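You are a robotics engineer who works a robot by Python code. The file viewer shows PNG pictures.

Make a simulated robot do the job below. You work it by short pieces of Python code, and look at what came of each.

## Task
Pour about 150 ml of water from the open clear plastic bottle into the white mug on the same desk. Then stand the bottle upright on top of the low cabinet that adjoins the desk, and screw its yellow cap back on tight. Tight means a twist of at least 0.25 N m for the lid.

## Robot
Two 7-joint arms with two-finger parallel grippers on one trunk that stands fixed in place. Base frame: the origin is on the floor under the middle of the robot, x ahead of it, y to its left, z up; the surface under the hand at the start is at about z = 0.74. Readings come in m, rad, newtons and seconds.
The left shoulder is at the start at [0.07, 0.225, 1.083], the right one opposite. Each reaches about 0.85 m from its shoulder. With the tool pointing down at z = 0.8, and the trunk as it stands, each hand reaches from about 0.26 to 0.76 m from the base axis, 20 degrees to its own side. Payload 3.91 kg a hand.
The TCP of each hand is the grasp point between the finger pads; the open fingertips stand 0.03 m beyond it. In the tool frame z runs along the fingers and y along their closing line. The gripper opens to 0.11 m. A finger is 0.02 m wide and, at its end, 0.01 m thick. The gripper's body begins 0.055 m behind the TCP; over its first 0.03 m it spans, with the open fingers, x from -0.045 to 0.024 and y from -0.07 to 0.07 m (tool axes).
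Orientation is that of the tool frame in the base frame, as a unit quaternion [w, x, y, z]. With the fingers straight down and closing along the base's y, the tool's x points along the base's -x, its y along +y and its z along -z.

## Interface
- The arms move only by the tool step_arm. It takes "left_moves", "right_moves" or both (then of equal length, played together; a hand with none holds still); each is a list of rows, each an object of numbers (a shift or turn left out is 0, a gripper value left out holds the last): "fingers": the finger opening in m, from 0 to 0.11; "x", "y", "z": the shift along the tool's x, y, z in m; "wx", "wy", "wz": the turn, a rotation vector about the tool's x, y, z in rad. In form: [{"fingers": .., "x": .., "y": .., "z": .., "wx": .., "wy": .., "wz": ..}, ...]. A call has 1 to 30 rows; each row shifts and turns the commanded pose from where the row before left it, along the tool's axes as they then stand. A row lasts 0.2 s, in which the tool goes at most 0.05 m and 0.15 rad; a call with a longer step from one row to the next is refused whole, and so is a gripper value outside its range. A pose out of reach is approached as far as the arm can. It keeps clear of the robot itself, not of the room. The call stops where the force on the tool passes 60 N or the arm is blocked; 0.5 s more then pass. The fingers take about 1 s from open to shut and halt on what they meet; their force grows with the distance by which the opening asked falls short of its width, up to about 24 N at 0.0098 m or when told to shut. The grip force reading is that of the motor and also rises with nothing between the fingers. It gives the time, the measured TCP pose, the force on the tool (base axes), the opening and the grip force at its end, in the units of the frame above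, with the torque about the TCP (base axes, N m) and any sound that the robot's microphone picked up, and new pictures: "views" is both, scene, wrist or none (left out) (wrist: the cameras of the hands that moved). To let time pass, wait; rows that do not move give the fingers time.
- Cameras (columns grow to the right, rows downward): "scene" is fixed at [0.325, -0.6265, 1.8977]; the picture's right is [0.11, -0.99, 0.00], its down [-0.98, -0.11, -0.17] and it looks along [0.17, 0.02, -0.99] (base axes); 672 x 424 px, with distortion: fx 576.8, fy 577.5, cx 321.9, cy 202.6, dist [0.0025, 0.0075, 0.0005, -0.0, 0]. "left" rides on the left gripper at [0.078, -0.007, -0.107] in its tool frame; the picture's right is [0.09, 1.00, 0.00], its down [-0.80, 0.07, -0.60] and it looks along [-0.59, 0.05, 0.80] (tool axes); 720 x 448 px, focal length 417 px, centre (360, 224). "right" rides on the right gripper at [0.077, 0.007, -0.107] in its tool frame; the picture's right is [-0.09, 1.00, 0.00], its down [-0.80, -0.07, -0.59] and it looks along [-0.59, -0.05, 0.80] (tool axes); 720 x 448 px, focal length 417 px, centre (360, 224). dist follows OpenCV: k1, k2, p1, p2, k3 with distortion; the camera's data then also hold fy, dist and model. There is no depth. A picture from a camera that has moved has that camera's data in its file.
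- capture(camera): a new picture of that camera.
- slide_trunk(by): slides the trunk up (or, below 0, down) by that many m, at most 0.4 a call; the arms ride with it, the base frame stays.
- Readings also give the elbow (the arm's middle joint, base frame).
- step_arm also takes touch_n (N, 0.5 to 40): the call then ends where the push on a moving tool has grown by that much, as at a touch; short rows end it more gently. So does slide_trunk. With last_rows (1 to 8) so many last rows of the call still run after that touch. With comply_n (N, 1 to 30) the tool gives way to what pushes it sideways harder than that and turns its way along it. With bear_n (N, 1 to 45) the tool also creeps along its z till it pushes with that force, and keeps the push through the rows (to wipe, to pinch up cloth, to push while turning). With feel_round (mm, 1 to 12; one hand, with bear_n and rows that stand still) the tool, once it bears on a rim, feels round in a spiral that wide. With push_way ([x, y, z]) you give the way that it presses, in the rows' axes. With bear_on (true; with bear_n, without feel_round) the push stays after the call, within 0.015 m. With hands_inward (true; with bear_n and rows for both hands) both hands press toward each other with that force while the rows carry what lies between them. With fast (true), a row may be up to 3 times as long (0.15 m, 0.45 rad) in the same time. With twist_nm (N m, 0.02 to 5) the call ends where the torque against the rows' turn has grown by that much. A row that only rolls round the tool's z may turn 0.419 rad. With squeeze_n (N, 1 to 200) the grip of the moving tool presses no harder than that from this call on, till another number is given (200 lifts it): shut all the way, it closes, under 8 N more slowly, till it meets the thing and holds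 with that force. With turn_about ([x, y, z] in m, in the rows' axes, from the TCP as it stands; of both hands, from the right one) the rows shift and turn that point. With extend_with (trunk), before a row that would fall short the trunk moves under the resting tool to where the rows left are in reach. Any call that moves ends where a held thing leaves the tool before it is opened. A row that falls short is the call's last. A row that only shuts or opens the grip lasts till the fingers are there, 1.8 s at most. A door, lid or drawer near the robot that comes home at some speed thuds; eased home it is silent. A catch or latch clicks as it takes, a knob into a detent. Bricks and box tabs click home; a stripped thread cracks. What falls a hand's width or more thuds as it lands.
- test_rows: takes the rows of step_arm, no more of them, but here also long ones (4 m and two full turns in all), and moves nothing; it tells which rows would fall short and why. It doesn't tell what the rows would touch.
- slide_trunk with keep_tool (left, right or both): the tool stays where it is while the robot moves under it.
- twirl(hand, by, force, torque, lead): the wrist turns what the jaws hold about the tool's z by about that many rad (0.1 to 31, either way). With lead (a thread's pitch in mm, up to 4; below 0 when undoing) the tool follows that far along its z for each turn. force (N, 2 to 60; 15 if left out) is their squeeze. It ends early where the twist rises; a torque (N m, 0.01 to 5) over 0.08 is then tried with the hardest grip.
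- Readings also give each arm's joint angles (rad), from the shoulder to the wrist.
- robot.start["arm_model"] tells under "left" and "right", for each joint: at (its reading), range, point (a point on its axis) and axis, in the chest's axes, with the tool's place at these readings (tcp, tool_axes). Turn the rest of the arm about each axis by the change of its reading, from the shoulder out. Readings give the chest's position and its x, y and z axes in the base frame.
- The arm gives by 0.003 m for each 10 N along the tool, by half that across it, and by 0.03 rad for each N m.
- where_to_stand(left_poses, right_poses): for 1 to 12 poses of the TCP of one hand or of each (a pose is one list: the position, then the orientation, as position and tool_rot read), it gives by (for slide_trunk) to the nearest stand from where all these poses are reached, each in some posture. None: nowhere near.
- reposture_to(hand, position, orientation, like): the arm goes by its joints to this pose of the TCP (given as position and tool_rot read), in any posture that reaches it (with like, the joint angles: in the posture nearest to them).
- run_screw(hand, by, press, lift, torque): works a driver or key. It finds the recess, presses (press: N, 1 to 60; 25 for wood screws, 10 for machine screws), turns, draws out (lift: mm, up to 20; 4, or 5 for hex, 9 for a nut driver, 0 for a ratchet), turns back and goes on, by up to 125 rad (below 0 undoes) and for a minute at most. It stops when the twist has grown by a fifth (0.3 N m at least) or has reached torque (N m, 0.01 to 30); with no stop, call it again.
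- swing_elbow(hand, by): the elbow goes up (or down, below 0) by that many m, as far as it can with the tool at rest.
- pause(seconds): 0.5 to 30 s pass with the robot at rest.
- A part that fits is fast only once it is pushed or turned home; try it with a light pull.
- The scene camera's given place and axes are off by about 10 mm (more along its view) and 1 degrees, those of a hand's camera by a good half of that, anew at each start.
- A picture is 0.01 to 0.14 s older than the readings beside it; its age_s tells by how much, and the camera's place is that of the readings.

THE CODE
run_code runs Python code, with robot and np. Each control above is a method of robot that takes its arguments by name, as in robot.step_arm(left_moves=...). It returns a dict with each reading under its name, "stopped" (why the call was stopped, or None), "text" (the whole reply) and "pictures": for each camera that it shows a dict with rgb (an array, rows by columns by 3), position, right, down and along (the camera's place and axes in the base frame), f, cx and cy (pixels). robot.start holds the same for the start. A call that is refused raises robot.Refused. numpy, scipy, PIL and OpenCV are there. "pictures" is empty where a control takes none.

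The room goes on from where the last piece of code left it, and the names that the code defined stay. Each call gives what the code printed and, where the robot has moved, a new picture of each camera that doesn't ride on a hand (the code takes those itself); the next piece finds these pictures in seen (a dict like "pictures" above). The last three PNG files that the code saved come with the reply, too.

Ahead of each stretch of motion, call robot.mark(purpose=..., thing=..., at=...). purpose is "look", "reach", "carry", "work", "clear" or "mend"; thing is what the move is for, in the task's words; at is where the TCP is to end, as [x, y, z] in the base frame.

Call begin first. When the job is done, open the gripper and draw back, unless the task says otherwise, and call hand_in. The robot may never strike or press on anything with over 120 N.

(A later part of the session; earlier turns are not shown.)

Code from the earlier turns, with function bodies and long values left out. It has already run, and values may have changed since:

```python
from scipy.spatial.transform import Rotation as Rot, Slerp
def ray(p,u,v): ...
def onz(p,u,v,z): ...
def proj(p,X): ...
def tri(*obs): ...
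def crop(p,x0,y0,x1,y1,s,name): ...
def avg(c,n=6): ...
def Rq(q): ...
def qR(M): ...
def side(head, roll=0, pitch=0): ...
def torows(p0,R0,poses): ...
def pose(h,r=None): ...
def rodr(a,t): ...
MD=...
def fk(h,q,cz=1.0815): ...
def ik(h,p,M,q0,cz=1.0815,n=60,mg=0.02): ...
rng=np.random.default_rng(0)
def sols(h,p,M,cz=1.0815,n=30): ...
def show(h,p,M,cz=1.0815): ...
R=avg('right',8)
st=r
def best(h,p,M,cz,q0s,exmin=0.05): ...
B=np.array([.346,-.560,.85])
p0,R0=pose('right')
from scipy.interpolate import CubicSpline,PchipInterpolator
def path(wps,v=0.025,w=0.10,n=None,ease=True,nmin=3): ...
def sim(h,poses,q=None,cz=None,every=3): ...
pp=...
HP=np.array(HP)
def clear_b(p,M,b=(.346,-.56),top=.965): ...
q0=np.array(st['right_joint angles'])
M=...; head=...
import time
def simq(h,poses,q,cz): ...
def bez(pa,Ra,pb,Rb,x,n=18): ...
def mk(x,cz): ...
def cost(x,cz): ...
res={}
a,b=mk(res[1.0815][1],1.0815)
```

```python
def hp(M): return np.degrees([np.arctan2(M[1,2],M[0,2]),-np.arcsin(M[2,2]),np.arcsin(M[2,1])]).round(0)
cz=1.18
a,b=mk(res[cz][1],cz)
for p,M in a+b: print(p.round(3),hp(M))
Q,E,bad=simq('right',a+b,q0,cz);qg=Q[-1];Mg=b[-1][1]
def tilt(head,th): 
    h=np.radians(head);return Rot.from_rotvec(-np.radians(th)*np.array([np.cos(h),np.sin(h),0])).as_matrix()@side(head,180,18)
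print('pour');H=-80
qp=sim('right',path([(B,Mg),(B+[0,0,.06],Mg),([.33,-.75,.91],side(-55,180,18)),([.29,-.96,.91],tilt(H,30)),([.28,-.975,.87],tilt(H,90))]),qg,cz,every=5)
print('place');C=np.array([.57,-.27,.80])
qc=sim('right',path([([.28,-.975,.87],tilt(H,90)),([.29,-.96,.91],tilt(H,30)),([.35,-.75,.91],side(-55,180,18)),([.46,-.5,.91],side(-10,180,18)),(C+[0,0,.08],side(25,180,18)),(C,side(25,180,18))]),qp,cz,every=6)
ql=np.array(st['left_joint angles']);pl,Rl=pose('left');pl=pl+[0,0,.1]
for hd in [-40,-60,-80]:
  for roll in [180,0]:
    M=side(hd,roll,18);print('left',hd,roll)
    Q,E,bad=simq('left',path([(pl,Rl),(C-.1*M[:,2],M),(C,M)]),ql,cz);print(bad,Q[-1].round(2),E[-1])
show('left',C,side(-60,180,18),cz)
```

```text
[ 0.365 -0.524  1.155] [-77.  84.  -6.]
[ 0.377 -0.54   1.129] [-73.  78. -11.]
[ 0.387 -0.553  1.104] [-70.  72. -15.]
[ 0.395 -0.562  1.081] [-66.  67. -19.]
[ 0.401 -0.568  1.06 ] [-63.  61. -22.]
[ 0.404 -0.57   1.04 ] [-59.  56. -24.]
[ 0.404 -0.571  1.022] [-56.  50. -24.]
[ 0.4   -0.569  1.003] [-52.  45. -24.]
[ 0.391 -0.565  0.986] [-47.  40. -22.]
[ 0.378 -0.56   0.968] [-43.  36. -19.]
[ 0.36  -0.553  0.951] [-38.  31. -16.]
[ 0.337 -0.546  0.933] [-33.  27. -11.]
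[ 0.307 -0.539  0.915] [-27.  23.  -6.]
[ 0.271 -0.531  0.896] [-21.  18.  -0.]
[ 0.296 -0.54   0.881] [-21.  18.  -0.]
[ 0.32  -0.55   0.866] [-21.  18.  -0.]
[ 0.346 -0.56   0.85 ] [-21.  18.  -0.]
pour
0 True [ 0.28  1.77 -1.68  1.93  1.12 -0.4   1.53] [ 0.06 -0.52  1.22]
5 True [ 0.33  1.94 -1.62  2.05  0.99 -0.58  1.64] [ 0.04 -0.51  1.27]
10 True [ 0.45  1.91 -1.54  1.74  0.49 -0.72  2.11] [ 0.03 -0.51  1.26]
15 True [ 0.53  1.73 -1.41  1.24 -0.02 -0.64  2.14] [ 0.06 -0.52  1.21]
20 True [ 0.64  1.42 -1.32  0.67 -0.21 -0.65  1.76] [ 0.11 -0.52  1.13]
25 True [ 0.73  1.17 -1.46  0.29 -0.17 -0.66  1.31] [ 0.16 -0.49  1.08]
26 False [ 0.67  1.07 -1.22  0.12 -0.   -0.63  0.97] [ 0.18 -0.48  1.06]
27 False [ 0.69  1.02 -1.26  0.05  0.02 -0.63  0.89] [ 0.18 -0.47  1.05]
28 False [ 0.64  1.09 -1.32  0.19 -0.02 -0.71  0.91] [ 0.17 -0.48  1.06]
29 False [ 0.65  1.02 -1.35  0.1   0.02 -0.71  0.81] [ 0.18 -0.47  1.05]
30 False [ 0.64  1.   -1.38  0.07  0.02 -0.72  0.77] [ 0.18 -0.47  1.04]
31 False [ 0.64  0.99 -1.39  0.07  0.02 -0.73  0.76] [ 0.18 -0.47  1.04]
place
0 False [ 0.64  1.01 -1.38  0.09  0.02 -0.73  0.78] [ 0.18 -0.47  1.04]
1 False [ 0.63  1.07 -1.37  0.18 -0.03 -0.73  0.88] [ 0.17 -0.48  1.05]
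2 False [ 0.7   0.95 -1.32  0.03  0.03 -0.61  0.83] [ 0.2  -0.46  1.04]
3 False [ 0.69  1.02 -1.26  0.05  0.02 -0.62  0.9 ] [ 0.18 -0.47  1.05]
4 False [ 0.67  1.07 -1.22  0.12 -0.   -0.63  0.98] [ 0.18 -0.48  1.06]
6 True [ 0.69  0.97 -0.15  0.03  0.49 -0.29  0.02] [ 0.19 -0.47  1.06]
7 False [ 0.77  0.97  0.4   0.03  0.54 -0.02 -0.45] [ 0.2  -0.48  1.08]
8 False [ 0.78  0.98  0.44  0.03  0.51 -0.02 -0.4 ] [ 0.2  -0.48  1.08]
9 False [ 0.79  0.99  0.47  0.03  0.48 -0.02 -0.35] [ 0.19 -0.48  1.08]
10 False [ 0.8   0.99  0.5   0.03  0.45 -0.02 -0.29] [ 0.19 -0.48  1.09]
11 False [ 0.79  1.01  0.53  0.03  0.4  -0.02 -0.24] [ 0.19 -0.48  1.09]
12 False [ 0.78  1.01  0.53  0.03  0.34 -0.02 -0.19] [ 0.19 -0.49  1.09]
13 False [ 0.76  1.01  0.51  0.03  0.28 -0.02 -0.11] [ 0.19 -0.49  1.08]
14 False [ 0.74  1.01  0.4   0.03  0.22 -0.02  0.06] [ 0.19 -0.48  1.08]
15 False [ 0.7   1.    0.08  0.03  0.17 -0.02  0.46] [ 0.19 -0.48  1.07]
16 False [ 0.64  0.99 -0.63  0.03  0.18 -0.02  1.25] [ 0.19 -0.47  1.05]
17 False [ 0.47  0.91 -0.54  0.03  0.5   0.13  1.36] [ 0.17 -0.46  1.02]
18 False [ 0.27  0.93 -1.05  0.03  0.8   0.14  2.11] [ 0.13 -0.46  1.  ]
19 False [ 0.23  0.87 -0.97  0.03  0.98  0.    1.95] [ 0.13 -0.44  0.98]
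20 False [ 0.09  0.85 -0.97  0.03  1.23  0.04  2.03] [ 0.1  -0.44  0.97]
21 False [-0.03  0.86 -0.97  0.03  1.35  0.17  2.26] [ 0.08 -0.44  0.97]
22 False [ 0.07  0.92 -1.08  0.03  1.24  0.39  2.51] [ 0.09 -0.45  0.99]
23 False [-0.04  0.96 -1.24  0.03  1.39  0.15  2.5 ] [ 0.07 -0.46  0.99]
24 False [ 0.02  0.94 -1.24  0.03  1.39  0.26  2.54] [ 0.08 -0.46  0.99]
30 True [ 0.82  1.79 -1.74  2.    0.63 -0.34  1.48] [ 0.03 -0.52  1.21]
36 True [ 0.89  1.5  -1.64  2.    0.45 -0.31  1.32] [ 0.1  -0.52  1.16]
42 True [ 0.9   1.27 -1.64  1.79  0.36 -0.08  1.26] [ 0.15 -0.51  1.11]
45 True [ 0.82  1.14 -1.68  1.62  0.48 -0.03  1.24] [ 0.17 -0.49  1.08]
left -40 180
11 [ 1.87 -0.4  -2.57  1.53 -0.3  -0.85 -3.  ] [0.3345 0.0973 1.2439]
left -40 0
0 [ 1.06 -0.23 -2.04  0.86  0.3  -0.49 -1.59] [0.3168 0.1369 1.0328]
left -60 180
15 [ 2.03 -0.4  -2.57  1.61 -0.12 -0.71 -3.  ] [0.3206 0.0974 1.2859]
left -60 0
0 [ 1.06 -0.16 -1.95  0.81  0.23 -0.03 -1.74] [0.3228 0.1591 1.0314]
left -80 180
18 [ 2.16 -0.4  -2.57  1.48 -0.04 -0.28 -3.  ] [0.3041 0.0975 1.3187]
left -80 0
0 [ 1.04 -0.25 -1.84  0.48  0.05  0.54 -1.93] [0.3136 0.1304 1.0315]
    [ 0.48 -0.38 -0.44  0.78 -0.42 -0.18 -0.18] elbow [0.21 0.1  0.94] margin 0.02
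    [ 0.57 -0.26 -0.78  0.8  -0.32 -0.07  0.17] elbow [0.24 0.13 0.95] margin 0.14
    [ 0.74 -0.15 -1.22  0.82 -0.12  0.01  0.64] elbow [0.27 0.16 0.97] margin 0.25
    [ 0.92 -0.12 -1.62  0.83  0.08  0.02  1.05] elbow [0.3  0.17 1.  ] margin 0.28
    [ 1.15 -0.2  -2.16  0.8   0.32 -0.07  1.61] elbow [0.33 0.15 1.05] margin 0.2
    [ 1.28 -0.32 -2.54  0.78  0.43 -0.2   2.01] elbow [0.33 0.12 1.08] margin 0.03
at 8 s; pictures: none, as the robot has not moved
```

```python
def hd(h): return np.array([np.cos(np.radians(h)),np.sin(np.radians(h)),0])
def mk(x,cz):
    head=-36+x[12]*30;M=side(head,180,28);p=B-.035*hd(head)+[0,0,.09]
    a=bez(p0+[0,0,cz-1.0815],R0,p,M,x,11)
    return a,path([(p,M),(B-.025*hd(head)+[0,0,.03],side(head,180,19)),(B-.005*hd(head),side(head,180,18))],n=4)
res={}
for cz in [1.0815,1.14]:
    t0=time.time();mu=np.zeros(13);sg=np.r_[[.05]*6,[.35]*6,.2];bb=(1e9,None)
    while time.time()-t0<22:
        X=mu+sg*rng.standard_normal((50,13));c=np.array([cost(x,cz)+20*(x[:6]**2).sum() for x in X]);i=np.argsort(c)[:10]
        if c[i[0]]<bb[0]:bb=(c[i[0]],X[i[0]])
        sg=.7*sg+.3*np.sqrt(((X[i]-mu)**2).mean(0));mu=X[i].mean(0)
    res[cz]=bb;print(cz,bb)
    a,b=mk(bb[1],cz);Q,E,bad=simq('right',a+b,q0,cz)
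    for (p,M),q,e in zip(a+b,Q,E): print(p.round(3),hp(M),q.round(2),e.round(2),round(clear_b(p,M)[0],3))
    H=-92;Q,E,bad=simq('right',path([b[-1],(B+[0,0,.06],b[-1][1]),([.33,-.75,.91],side(-60,180,18)),([.29,-.95,.91],tilt(H,30)),([.28,-.952,.87],tilt(H,90))]),Q[-1],cz);print('pour',bad,Q[-1].round(2),E.min(0),Q.min(0),Q.max(0))
a,b=mk(res[1.0815][1],1.0815);print(robot.test_rows(right_moves=torows(p0,R0,a+b))['text'])
```

```text
1.0815 (np.float64(6.905736096855633), array([ 0.0306, -0.01  , -0.0148,  0.0545, -0.0433, -0.0016, -0.4577,  0.0867, -0.0184, -0.7769, -0.481 , -0.2121, -0.0029]))
[ 0.357 -0.51   1.069] [-63.  80.  -9.] [ 0.19  2.44 -0.15  1.79 -1.38  0.69  1.8 ] [ 0.04 -0.42  1.31] 0.081
[ 0.361 -0.517  1.053] [-60.  70. -16.] [ 0.3   2.4  -0.18  1.94 -1.32  0.46  1.99] [ 0.02 -0.43  1.3 ] 0.073
[ 0.365 -0.525  1.039] [-58.  60. -21.] [ 0.39  2.36 -0.24  2.08 -1.26  0.23  2.16] [ 0.01 -0.44  1.28] 0.065
[ 0.367 -0.532  1.025] [-57.  50. -25.] [ 0.45  2.34 -0.33  2.2  -1.21 -0.01  2.3 ] [-0.   -0.45  1.27] 0.056
[ 0.367 -0.538  1.013] [-55.  42. -25.] [ 0.5   2.32 -0.43  2.3  -1.15 -0.25  2.42] [-0.01 -0.45  1.26] 0.05
[ 0.366 -0.544  1.   ] [-54.  34. -24.] [ 0.54  2.3  -0.55  2.37 -1.07 -0.47  2.51] [-0.02 -0.46  1.26] 0.042
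[ 0.362 -0.548  0.988] [-53.  28. -21.] [ 0.58  2.3  -0.68  2.41 -0.96 -0.66  2.55] [-0.02 -0.46  1.25] 0.035
[ 0.356 -0.55   0.977] [-51.  24. -17.] [ 0.64  2.33 -0.86  2.45 -0.75 -0.79  2.48] [-0.04 -0.45  1.25] 0.029
[ 0.346 -0.549  0.965] [-48.  23. -12.] [ 0.69  2.4  -1.06  2.49 -0.42 -0.82  2.32] [-0.06 -0.44  1.25] 0.031
[ 0.334 -0.546  0.953] [-43.  24.  -6.] [ 0.7   2.48 -1.25  2.51 -0.1  -0.73  2.15] [-0.07 -0.42  1.26] 0.03
[ 0.318 -0.539  0.94 ] [-36.  28.  -0.] [ 0.73  2.57 -1.4   2.51  0.07 -0.52  2.08] [-0.09 -0.41  1.26] 0.028
[ 0.319 -0.541  0.915] [-36.  24.  -0.] [ 0.76  2.44 -1.6   2.49  0.34 -0.6   1.82] [-0.08 -0.43  1.24] 0.022
[ 0.323 -0.543  0.891] [-36.  21.   0.] [ 0.78  2.29 -1.77  2.43  0.62 -0.64  1.59] [-0.06 -0.46  1.21] 0.021
[ 0.33  -0.548  0.87 ] [-36.  19.  -0.] [ 0.8   2.16 -1.87  2.36  0.8  -0.65  1.47] [-0.04 -0.49  1.18] 0.021
[ 0.342 -0.557  0.85 ] [-36.  18.  -0.] [ 0.82  2.06 -1.9   2.27  0.84 -0.66  1.46] [-0.03 -0.5   1.16] 0.012
pour 0 [ 1.    1.23 -1.6   0.42 -0.39 -1.02  0.9 ] [-0.0648 -0.5262  1.0191] [ 0.8213  1.2318 -1.8691  0.4201 -0.5066 -1.0298  0.9006] [ 1.0389  2.2643 -1.3352  2.3747  0.7907 -0.6513  2.0891]
1.14 (np.float64(3.173764702984462), array([ 0.0533, -0.0267, -0.0184,  0.0552, -0.0354, -0.0092, -0.1627,  0.1624, -0.0461, -0.9182, -0.1415, -0.0105, -0.1558]))
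[ 0.362 -0.513  1.121] [-60.  84.  -5.] [ 0.14  2.43 -0.16  1.73 -1.38  0.75  1.76] [ 0.06 -0.42  1.37] 0.13
[ 0.37  -0.522  1.099] [-60.  76. -11.] [ 0.2   2.37 -0.18  1.84 -1.32  0.55  1.94] [ 0.05 -0.44  1.35] 0.114
[ 0.375 -0.53   1.079] [-60.  67. -17.] [ 0.26  2.33 -0.22  1.96 -1.26  0.33  2.1 ] [ 0.04 -0.45  1.34] 0.093
[ 0.378 -0.536  1.059] [-60.  58. -22.] [ 0.3   2.3  -0.28  2.08 -1.21  0.09  2.25] [ 0.03 -0.45  1.33] 0.073
[ 0.378 -0.542  1.041] [-60.  49. -25.] [ 0.32  2.28 -0.35  2.19 -1.16 -0.14  2.39] [ 0.03 -0.46  1.33] 0.06
[ 0.375 -0.545  1.023] [-60.  42. -27.] [ 0.31  2.26 -0.42  2.27 -1.12 -0.38  2.52] [ 0.03 -0.46  1.32] 0.053
[ 0.369 -0.547  1.005] [-59.  35. -26.] [ 0.29  2.23 -0.51  2.33 -1.07 -0.6   2.63] [ 0.03 -0.47  1.32] 0.049
[ 0.361 -0.548  0.989] [-57.  30. -23.] [ 0.31  2.22 -0.63  2.38 -0.96 -0.79  2.68] [ 0.03 -0.47  1.31] 0.036
[ 0.35  -0.546  0.972] [-54.  28. -18.] [ 0.34  2.26 -0.83  2.42 -0.67 -0.91  2.6 ] [ 0.02 -0.47  1.32] 0.028
[ 0.336 -0.543  0.956] [-49.  27. -10.] [ 0.3   2.36 -1.08  2.46 -0.08 -0.92  2.34] [ 0.02 -0.45  1.34] 0.03
[ 0.319 -0.537  0.94 ] [-41.  28.  -0.] [ 0.2   2.39 -1.32  2.46  0.5  -0.78  2.1 ] [ 0.03 -0.44  1.34] 0.028
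[ 0.321 -0.538  0.915] [-41.  24.  -0.] [ 0.15  2.19 -1.41  2.4   0.84 -0.85  1.8 ] [ 0.05 -0.48  1.3 ] 0.022
[ 0.325 -0.542  0.891] [-41.  21.  -0.] [ 0.11  1.99 -1.45  2.3   1.12 -0.87  1.54] [ 0.06 -0.51  1.25] 0.021
[ 0.331 -0.547  0.87 ] [-41.  19.  -0.] [ 0.1   1.86 -1.46  2.21  1.23 -0.86  1.43] [ 0.07 -0.52  1.21] 0.021
[ 0.342 -0.557  0.85 ] [-41.  18.  -0.] [ 0.11  1.79 -1.44  2.11  1.19 -0.86  1.45] [ 0.07 -0.52  1.19] 0.012
pour 4 [ 0.68  1.15 -1.19  0.37 -0.04 -1.05  0.59] [ 0.0315 -0.526   1.0295] [ 0.1143  1.0446 -1.4302  0.1242 -0.4153 -1.0524  0.5891] [ 0.823   2.0725 -1.0053  2.2591  1.1671 -0.7364  2.3414]
right hand would fall short: row 10 (row 10: joint 4 at its end (1 is at the shoulder); short by 0.006 m and 0.035 rad; another posture of the arm reaches the last pose; with extend_with the robot looks for a place from which the rows are in reach)
at 8 s; pictures: scene
```

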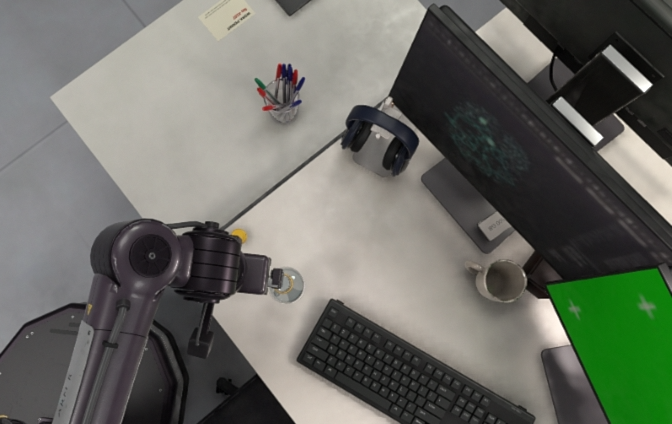

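```python
def brief(r,hs=('right',)):
    print('t',r['time'],'stopped',r['stopped'],'chest',r['chest position'])
    for h in hs:
        print(h,r[h+'_position'],hp(Rq(r[h+'_tool_rot'])),'F',r[h+'_force'],r.get(h+'_mean force'),'M',r[h+'_moment'],'gap',r[h+'_finger_gap'],r[h+'_grip_force'],'q',r[h+'_joint angles'],'el',r[h+'_elbow'])
    ex={k:v for k,v in r.items() if k not in robot.start and 'mean force' not in k}
    if ex: print(ex)
robot.mark(purpose='reach',thing='clear plastic bottle',at=[.342,-.557,.85])
st=robot.slide_trunk(by=0.08);brief(st)
cz=st['chest position'][2]
x=res[1.14][1].copy();x[6:12]*=.85
a,b=mk(x,cz);q0=np.array(st['right_joint angles']);Q,E,bad=simq('right',a+b,q0,cz)
for (p,M),q,e in zip(a+b,Q,E): print(p.round(3),hp(M),q.round(2),e.round(2),round(clear_b(p,M)[0],3))
print(robot.test_rows(right_moves=torows(*pose('right'),a+b))['text'])
```

```text
t 9.5 stopped None chest [0.0034, -0.0024, 1.1623]
right [0.3518, -0.5032, 1.1656] [-180.   90.    0.] F [-0.1, -0.2, 0.5] None M [0.02, -0.01, 0.02] gap 0.1102 0.0 q [0.101, 2.513, -0.166, 1.653, -1.464, 0.93, 1.571] el [0.0659, -0.4034, 1.407]
[ 0.362 -0.513  1.141] [-55.  84.  -5.] [ 0.14  2.42 -0.16  1.73 -1.38  0.75  1.76] [ 0.06 -0.42  1.39] 0.15
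[ 0.37  -0.522  1.118] [-56.  77. -10.] [ 0.22  2.36 -0.19  1.84 -1.31  0.54  1.93] [ 0.04 -0.44  1.37] 0.131
[ 0.375 -0.53   1.095] [-56.  68. -15.] [ 0.29  2.3  -0.24  1.96 -1.25  0.33  2.08] [ 0.03 -0.45  1.36] 0.107
[ 0.378 -0.536  1.073] [-57.  60. -19.] [ 0.34  2.27 -0.32  2.07 -1.19  0.1   2.22] [ 0.02 -0.46  1.35] 0.085
[ 0.378 -0.542  1.053] [-57.  52. -23.] [ 0.38  2.25 -0.41  2.18 -1.13 -0.13  2.34] [ 0.02 -0.46  1.34] 0.068
[ 0.375 -0.545  1.033] [-56.  44. -24.] [ 0.39  2.23 -0.51  2.26 -1.07 -0.36  2.45] [ 0.02 -0.47  1.33] 0.057
[ 0.369 -0.547  1.014] [-56.  38. -23.] [ 0.39  2.2  -0.62  2.32 -0.99 -0.58  2.53] [ 0.02 -0.47  1.33] 0.051
[ 0.361 -0.548  0.995] [-54.  33. -20.] [ 0.4   2.2  -0.76  2.37 -0.83 -0.77  2.55] [ 0.02 -0.48  1.32] 0.038
[ 0.35  -0.546  0.976] [-52.  30. -16.] [ 0.41  2.24 -0.96  2.41 -0.5  -0.9   2.44] [ 0.01 -0.47  1.33] 0.029
[ 0.336 -0.543  0.958] [-47.  28.  -9.] [ 0.31  2.3  -1.17  2.43  0.07 -0.92  2.2 ] [ 0.02 -0.46  1.34] 0.03
[ 0.319 -0.537  0.94 ] [-41.  28.  -0.] [ 0.18  2.28 -1.37  2.42  0.61 -0.81  1.98] [ 0.04 -0.47  1.34] 0.028
[ 0.321 -0.538  0.915] [-41.  24.  -0.] [ 0.13  2.08 -1.43  2.35  0.94 -0.86  1.7 ] [ 0.06 -0.5   1.29] 0.022
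[ 0.325 -0.542  0.891] [-41.  21.  -0.] [ 0.1   1.9  -1.46  2.24  1.18 -0.86  1.48] [ 0.06 -0.52  1.24] 0.021
[ 0.331 -0.547  0.87 ] [-41.  19.  -0.] [ 0.09  1.77 -1.47  2.14  1.27 -0.85  1.4 ] [ 0.07 -0.52  1.2 ] 0.021
[ 0.342 -0.557  0.85 ] [-41.  18.  -0.] [ 0.11  1.71 -1.45  2.05  1.22 -0.85  1.43] [ 0.07 -0.53  1.18] 0.012
every row is in reach
at 10 s; pictures: scene
```

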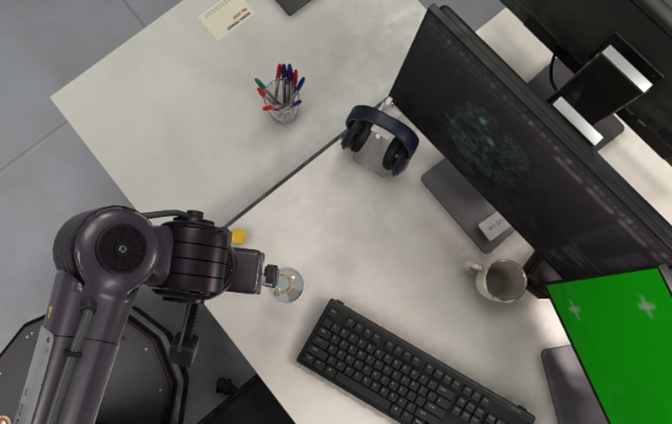

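```python
S1=avg('scene',8);R1=avg('right',6);L1=avg('left',4)
def go(h,poses,fingers=None,frm=None,**kw):
    global st
    rows=torows(*(frm or pose(h)),poses)
    if fingers is not None: rows[0]['fingers']=fingers
    for i in range(0,len(rows),30):
        st=robot.step_arm(**{h+'_moves':rows[i:i+30]},**kw)
        if st['stopped']:break
    brief(st,(h,));p,M=pose(h);print('err',p-poses[-1][0],np.degrees(Rot.from_matrix(M@poses[-1][1].T).as_rotvec()).round(2))
    return st
def easeS(a,b,n):
    wt=np.ones(n);wt[[0,-1]]=.4;wt[[1,-2]]=.75;return a+(b-a)*np.cumsum(wt)/wt.sum()
pA,RA=pose('right');W1=a[-1]
pp=bez(pA,RA,*W1,x,easeS(0,.7,13))
go('right',pp)
R2=avg('right',6);crop(R2,0,0,720,448,2,'a.png');crop(R1,0,0,720,448,2,'b.png')
```

```text
t 12.6 stopped None chest [0.0022, -0.0025, 1.1621]
right [0.3634, -0.5465, 1.0004] [-55.  34. -22.] F [-0.7, -0.4, -0.2] None M [-0.04, -0.04, -0.04] gap 0.1102 0.1 q [0.389, 2.227, -0.707, 2.372, -0.883, -0.712, 2.567] el [0.0162, -0.4689, 1.3274]
{"right joints allow a turn about the tool's z of": [0.524, -5.76]}
err [-0.0002  0.0012  0.0003] [-0.17  0.02  0.06]
at 13 s; pictures: scene, a.png, b.png
```

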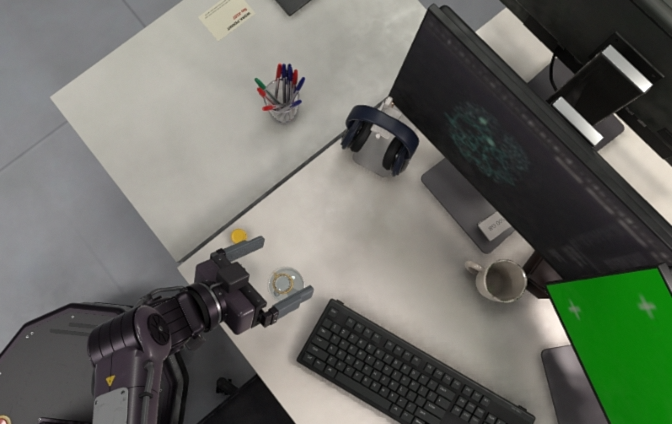

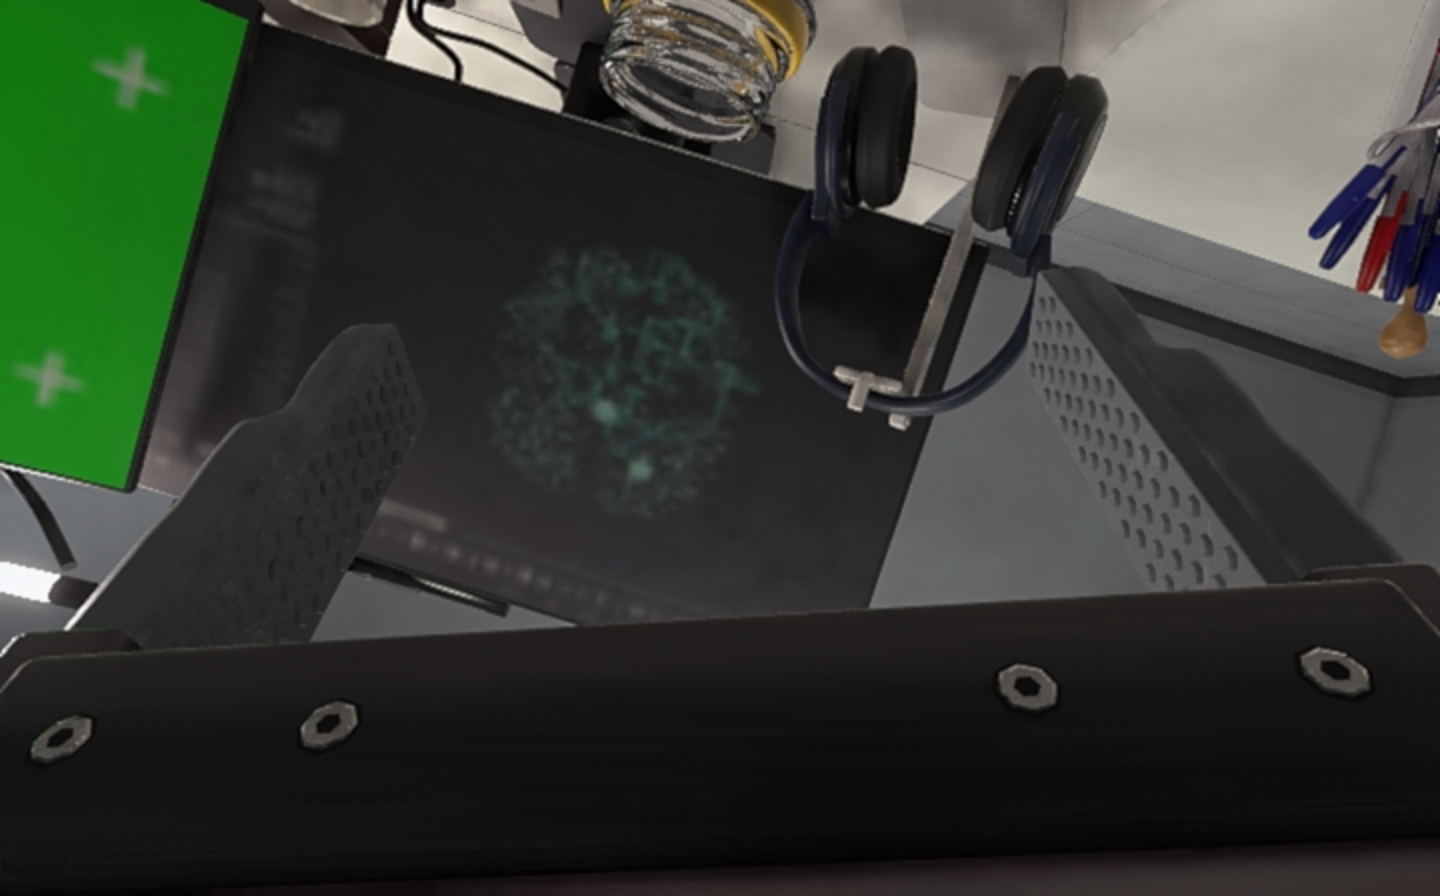

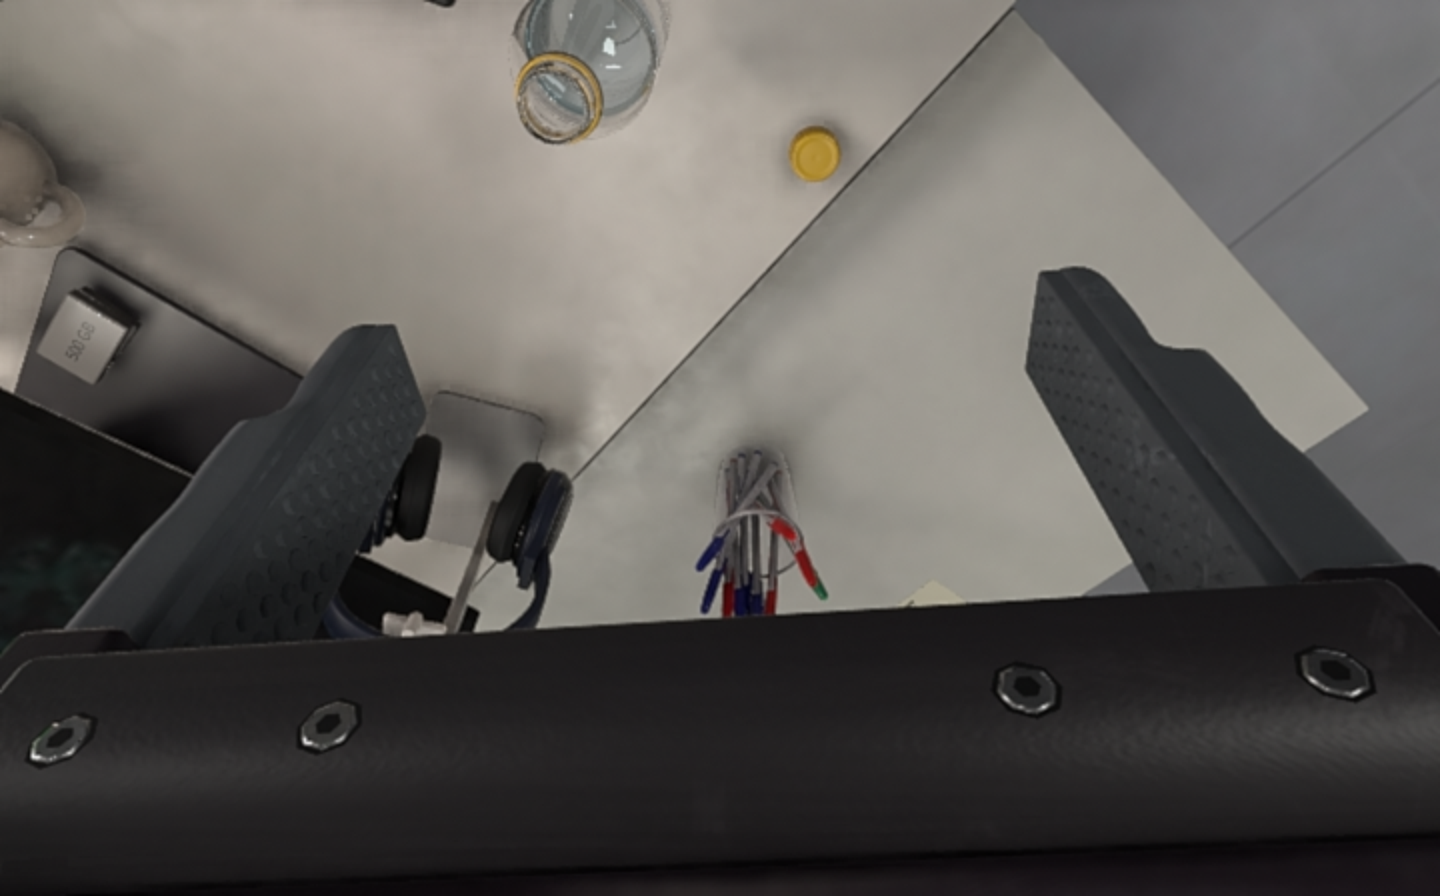

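```python
S2=avg('scene',10)
print(tri((R,254.7,88),(R1,277.5,53),(R2,338,50)))
print(tri((R,254.7,88),(R1,277.5,53),(R2,338,50),(S2,282,284)))
print('cap',tri((R,414.5,100),(R1,407,78),(S2,238.5,236)))
print('green bottom',tri((S2,546.5,285),(R2,126,10)),'top',tri((S2,657,267.5),(R2,64,243)))
print('m1a',tri((S2,390,95),(R2,495,122)))
crop(S2,220,210,340,320,8,'a.png');crop(R2,280,0,430,100,8,'b.png')
```

```text
(array([ 0.3492, -0.5643,  0.95  ]), [0.0006, 0.0021, 0.0018])
(array([ 0.348 , -0.562 ,  0.9523]), [0.0022, 0.0019, 0.0027, 0.0032])
cap (array([ 0.4358, -0.451 ,  0.7615]), [0.0022, 0.0007, 0.0027])
green bottom (array([ 0.3996, -1.0245,  0.8503]), [0.0006, 0.0006]) top (array([ 0.4173, -1.0585,  1.1367]), [0.0009, 0.0009])
m1a (array([ 0.7318, -0.7156,  0.8338]), [0.0011, 0.0011])
at 13 s; pictures: a.png, b.png
```

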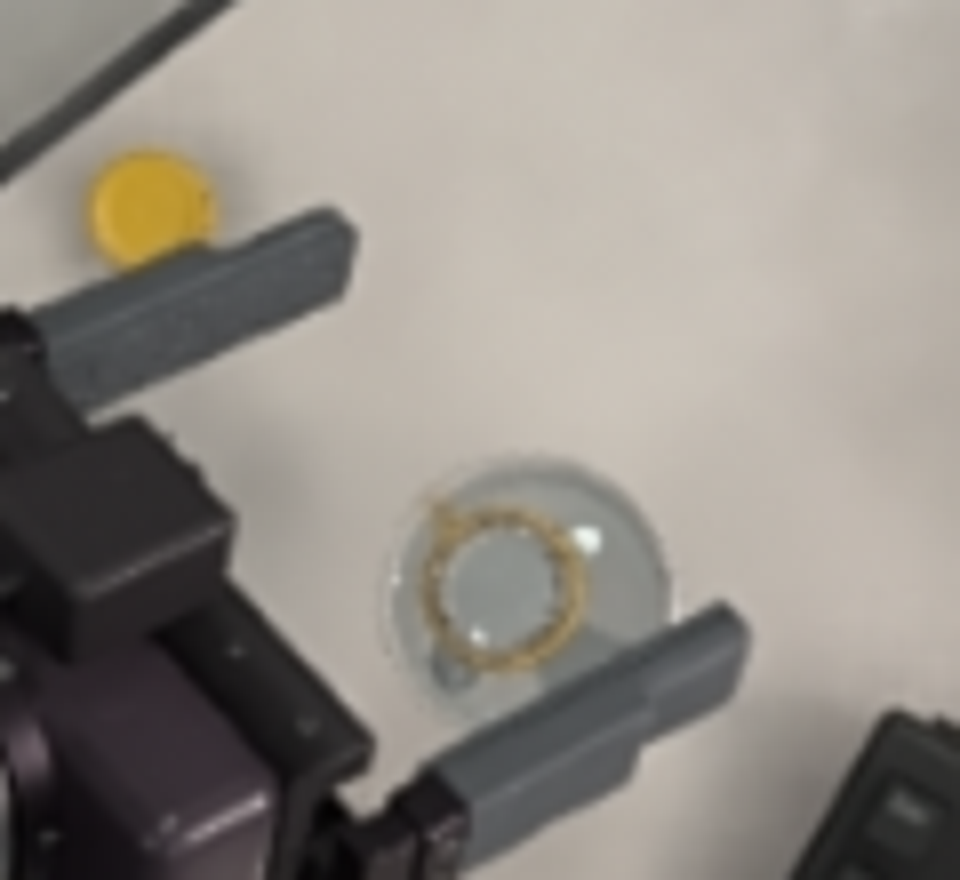

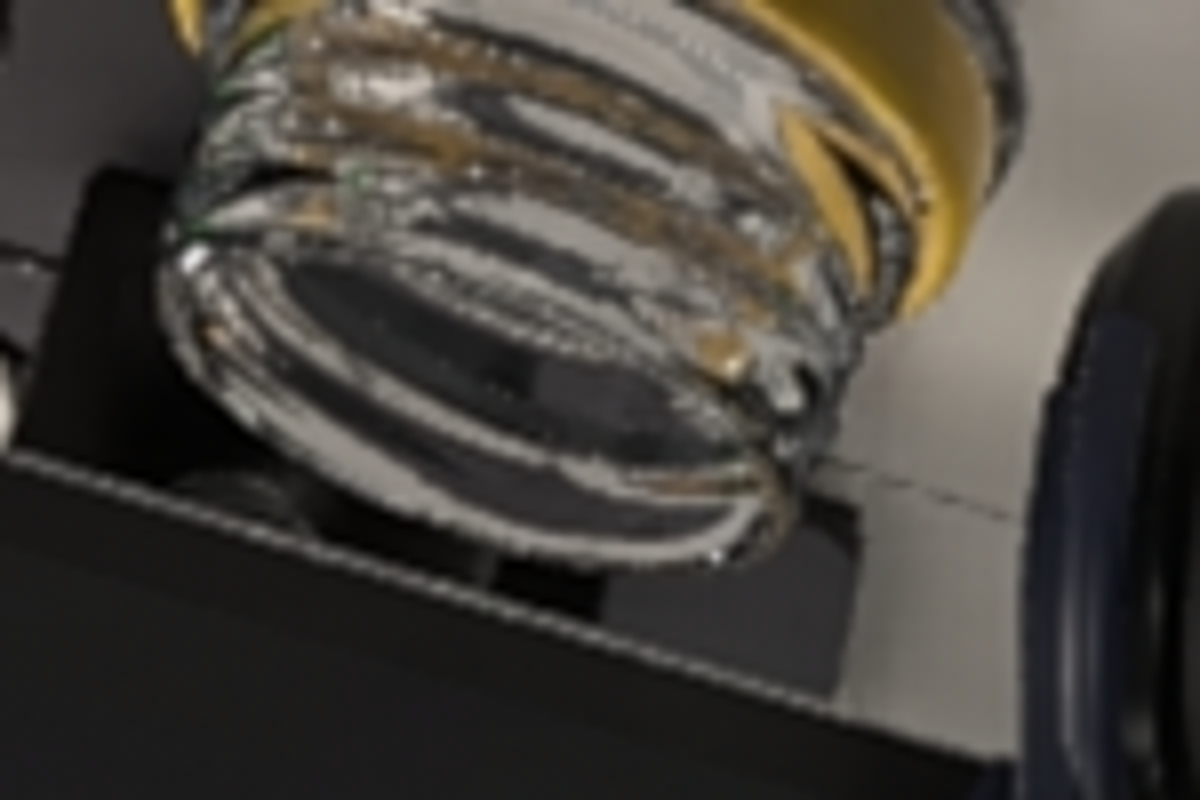

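```python
B=np.array([.348,-.562,.84]);H0=-41
pp=bez(pA,RA,*W1,x,[.72,.76,.81,.86,.91,.955,1.])
pp+=[(B-.037*hd(H0)+[0,0,z],side(H0,180,pt)) for z,pt in[(.087,28),(.077,28),(.072,28)]]
print(robot.test_rows(right_moves=torows(*pose('right'),pp))['text'])
go('right',pp)
R3=avg('right',8);S3=avg('scene',8);crop(R3,0,0,720,448,2,'a.png')
```

```text
every row is in reach
t 15.8 stopped None chest [0.0017, -0.0018, 1.1632]
right [0.3193, -0.5382, 0.9131] [-41.  28.   0.] F [0.1, -0.3, -0.2] None M [-0.03, -0.01, 0.0] gap 0.1102 0.0 q [0.152, 2.166, -1.401, 2.381, 0.744, -0.85, 1.861] el [0.0459, -0.4843, 1.3123]
{"right joints allow a turn about the tool's z of": [1.222, -5.411]}
err [-0.0008 -0.0005  0.0011] [0.04 0.04 0.03]
at 16 s; pictures: scene, a.png
```

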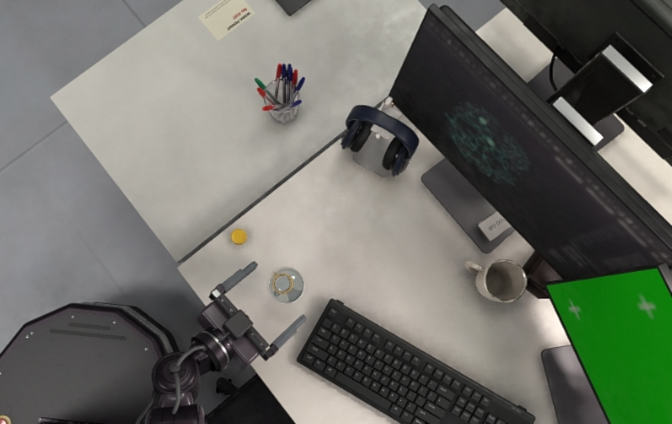

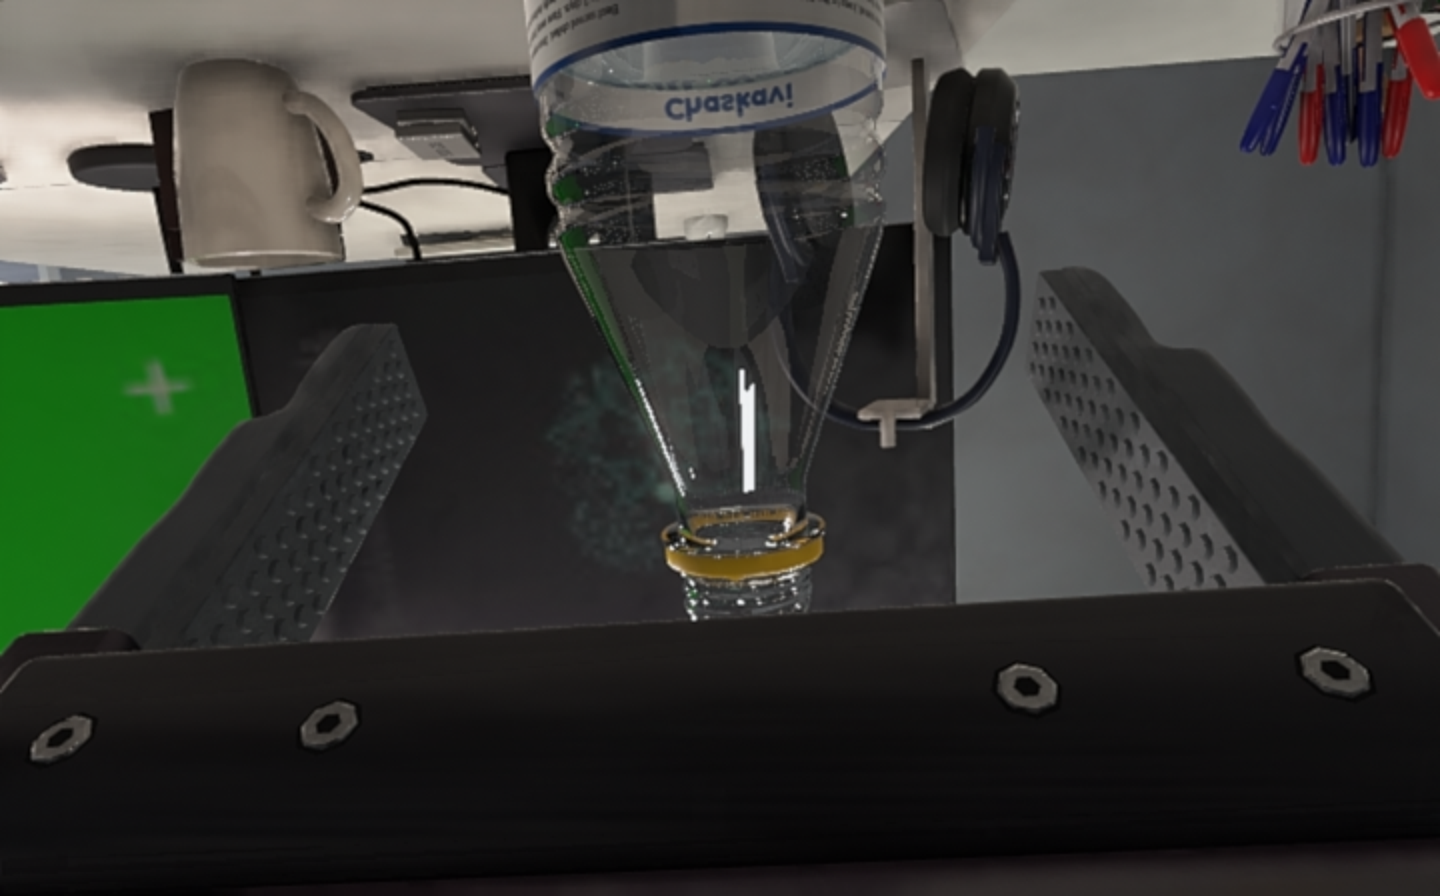

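```python
crop(S3,170,220,320,340,8,'a.png');crop(R3,70,10,220,160,7,'b.png');crop(S3,455,245,555,315,12,'c.png')
pT,RT=pose('right')
tips=np.array([[.01,-.055,.03],[-.01,-.055,.03],[.01,.055,.03],[-.01,.055,.03]])
print(proj(R3,pT+tips@RT.T));print(proj(S3,pT+tips@RT.T))
print(RT.T@(R3['position']-pT))
```

```text
[[213.3431 162.9227]
 [228.4624 207.6086]
 [517.2298 138.1526]
 [510.2258 186.4148]]
[[301.4523 315.5824]
 [305.2037 311.9432]
 [258.7315 268.214 ]
 [261.7249 263.8444]]
[ 0.0783  0.0057 -0.1063]
at 16 s; pictures: a.png, b.png, c.png
```

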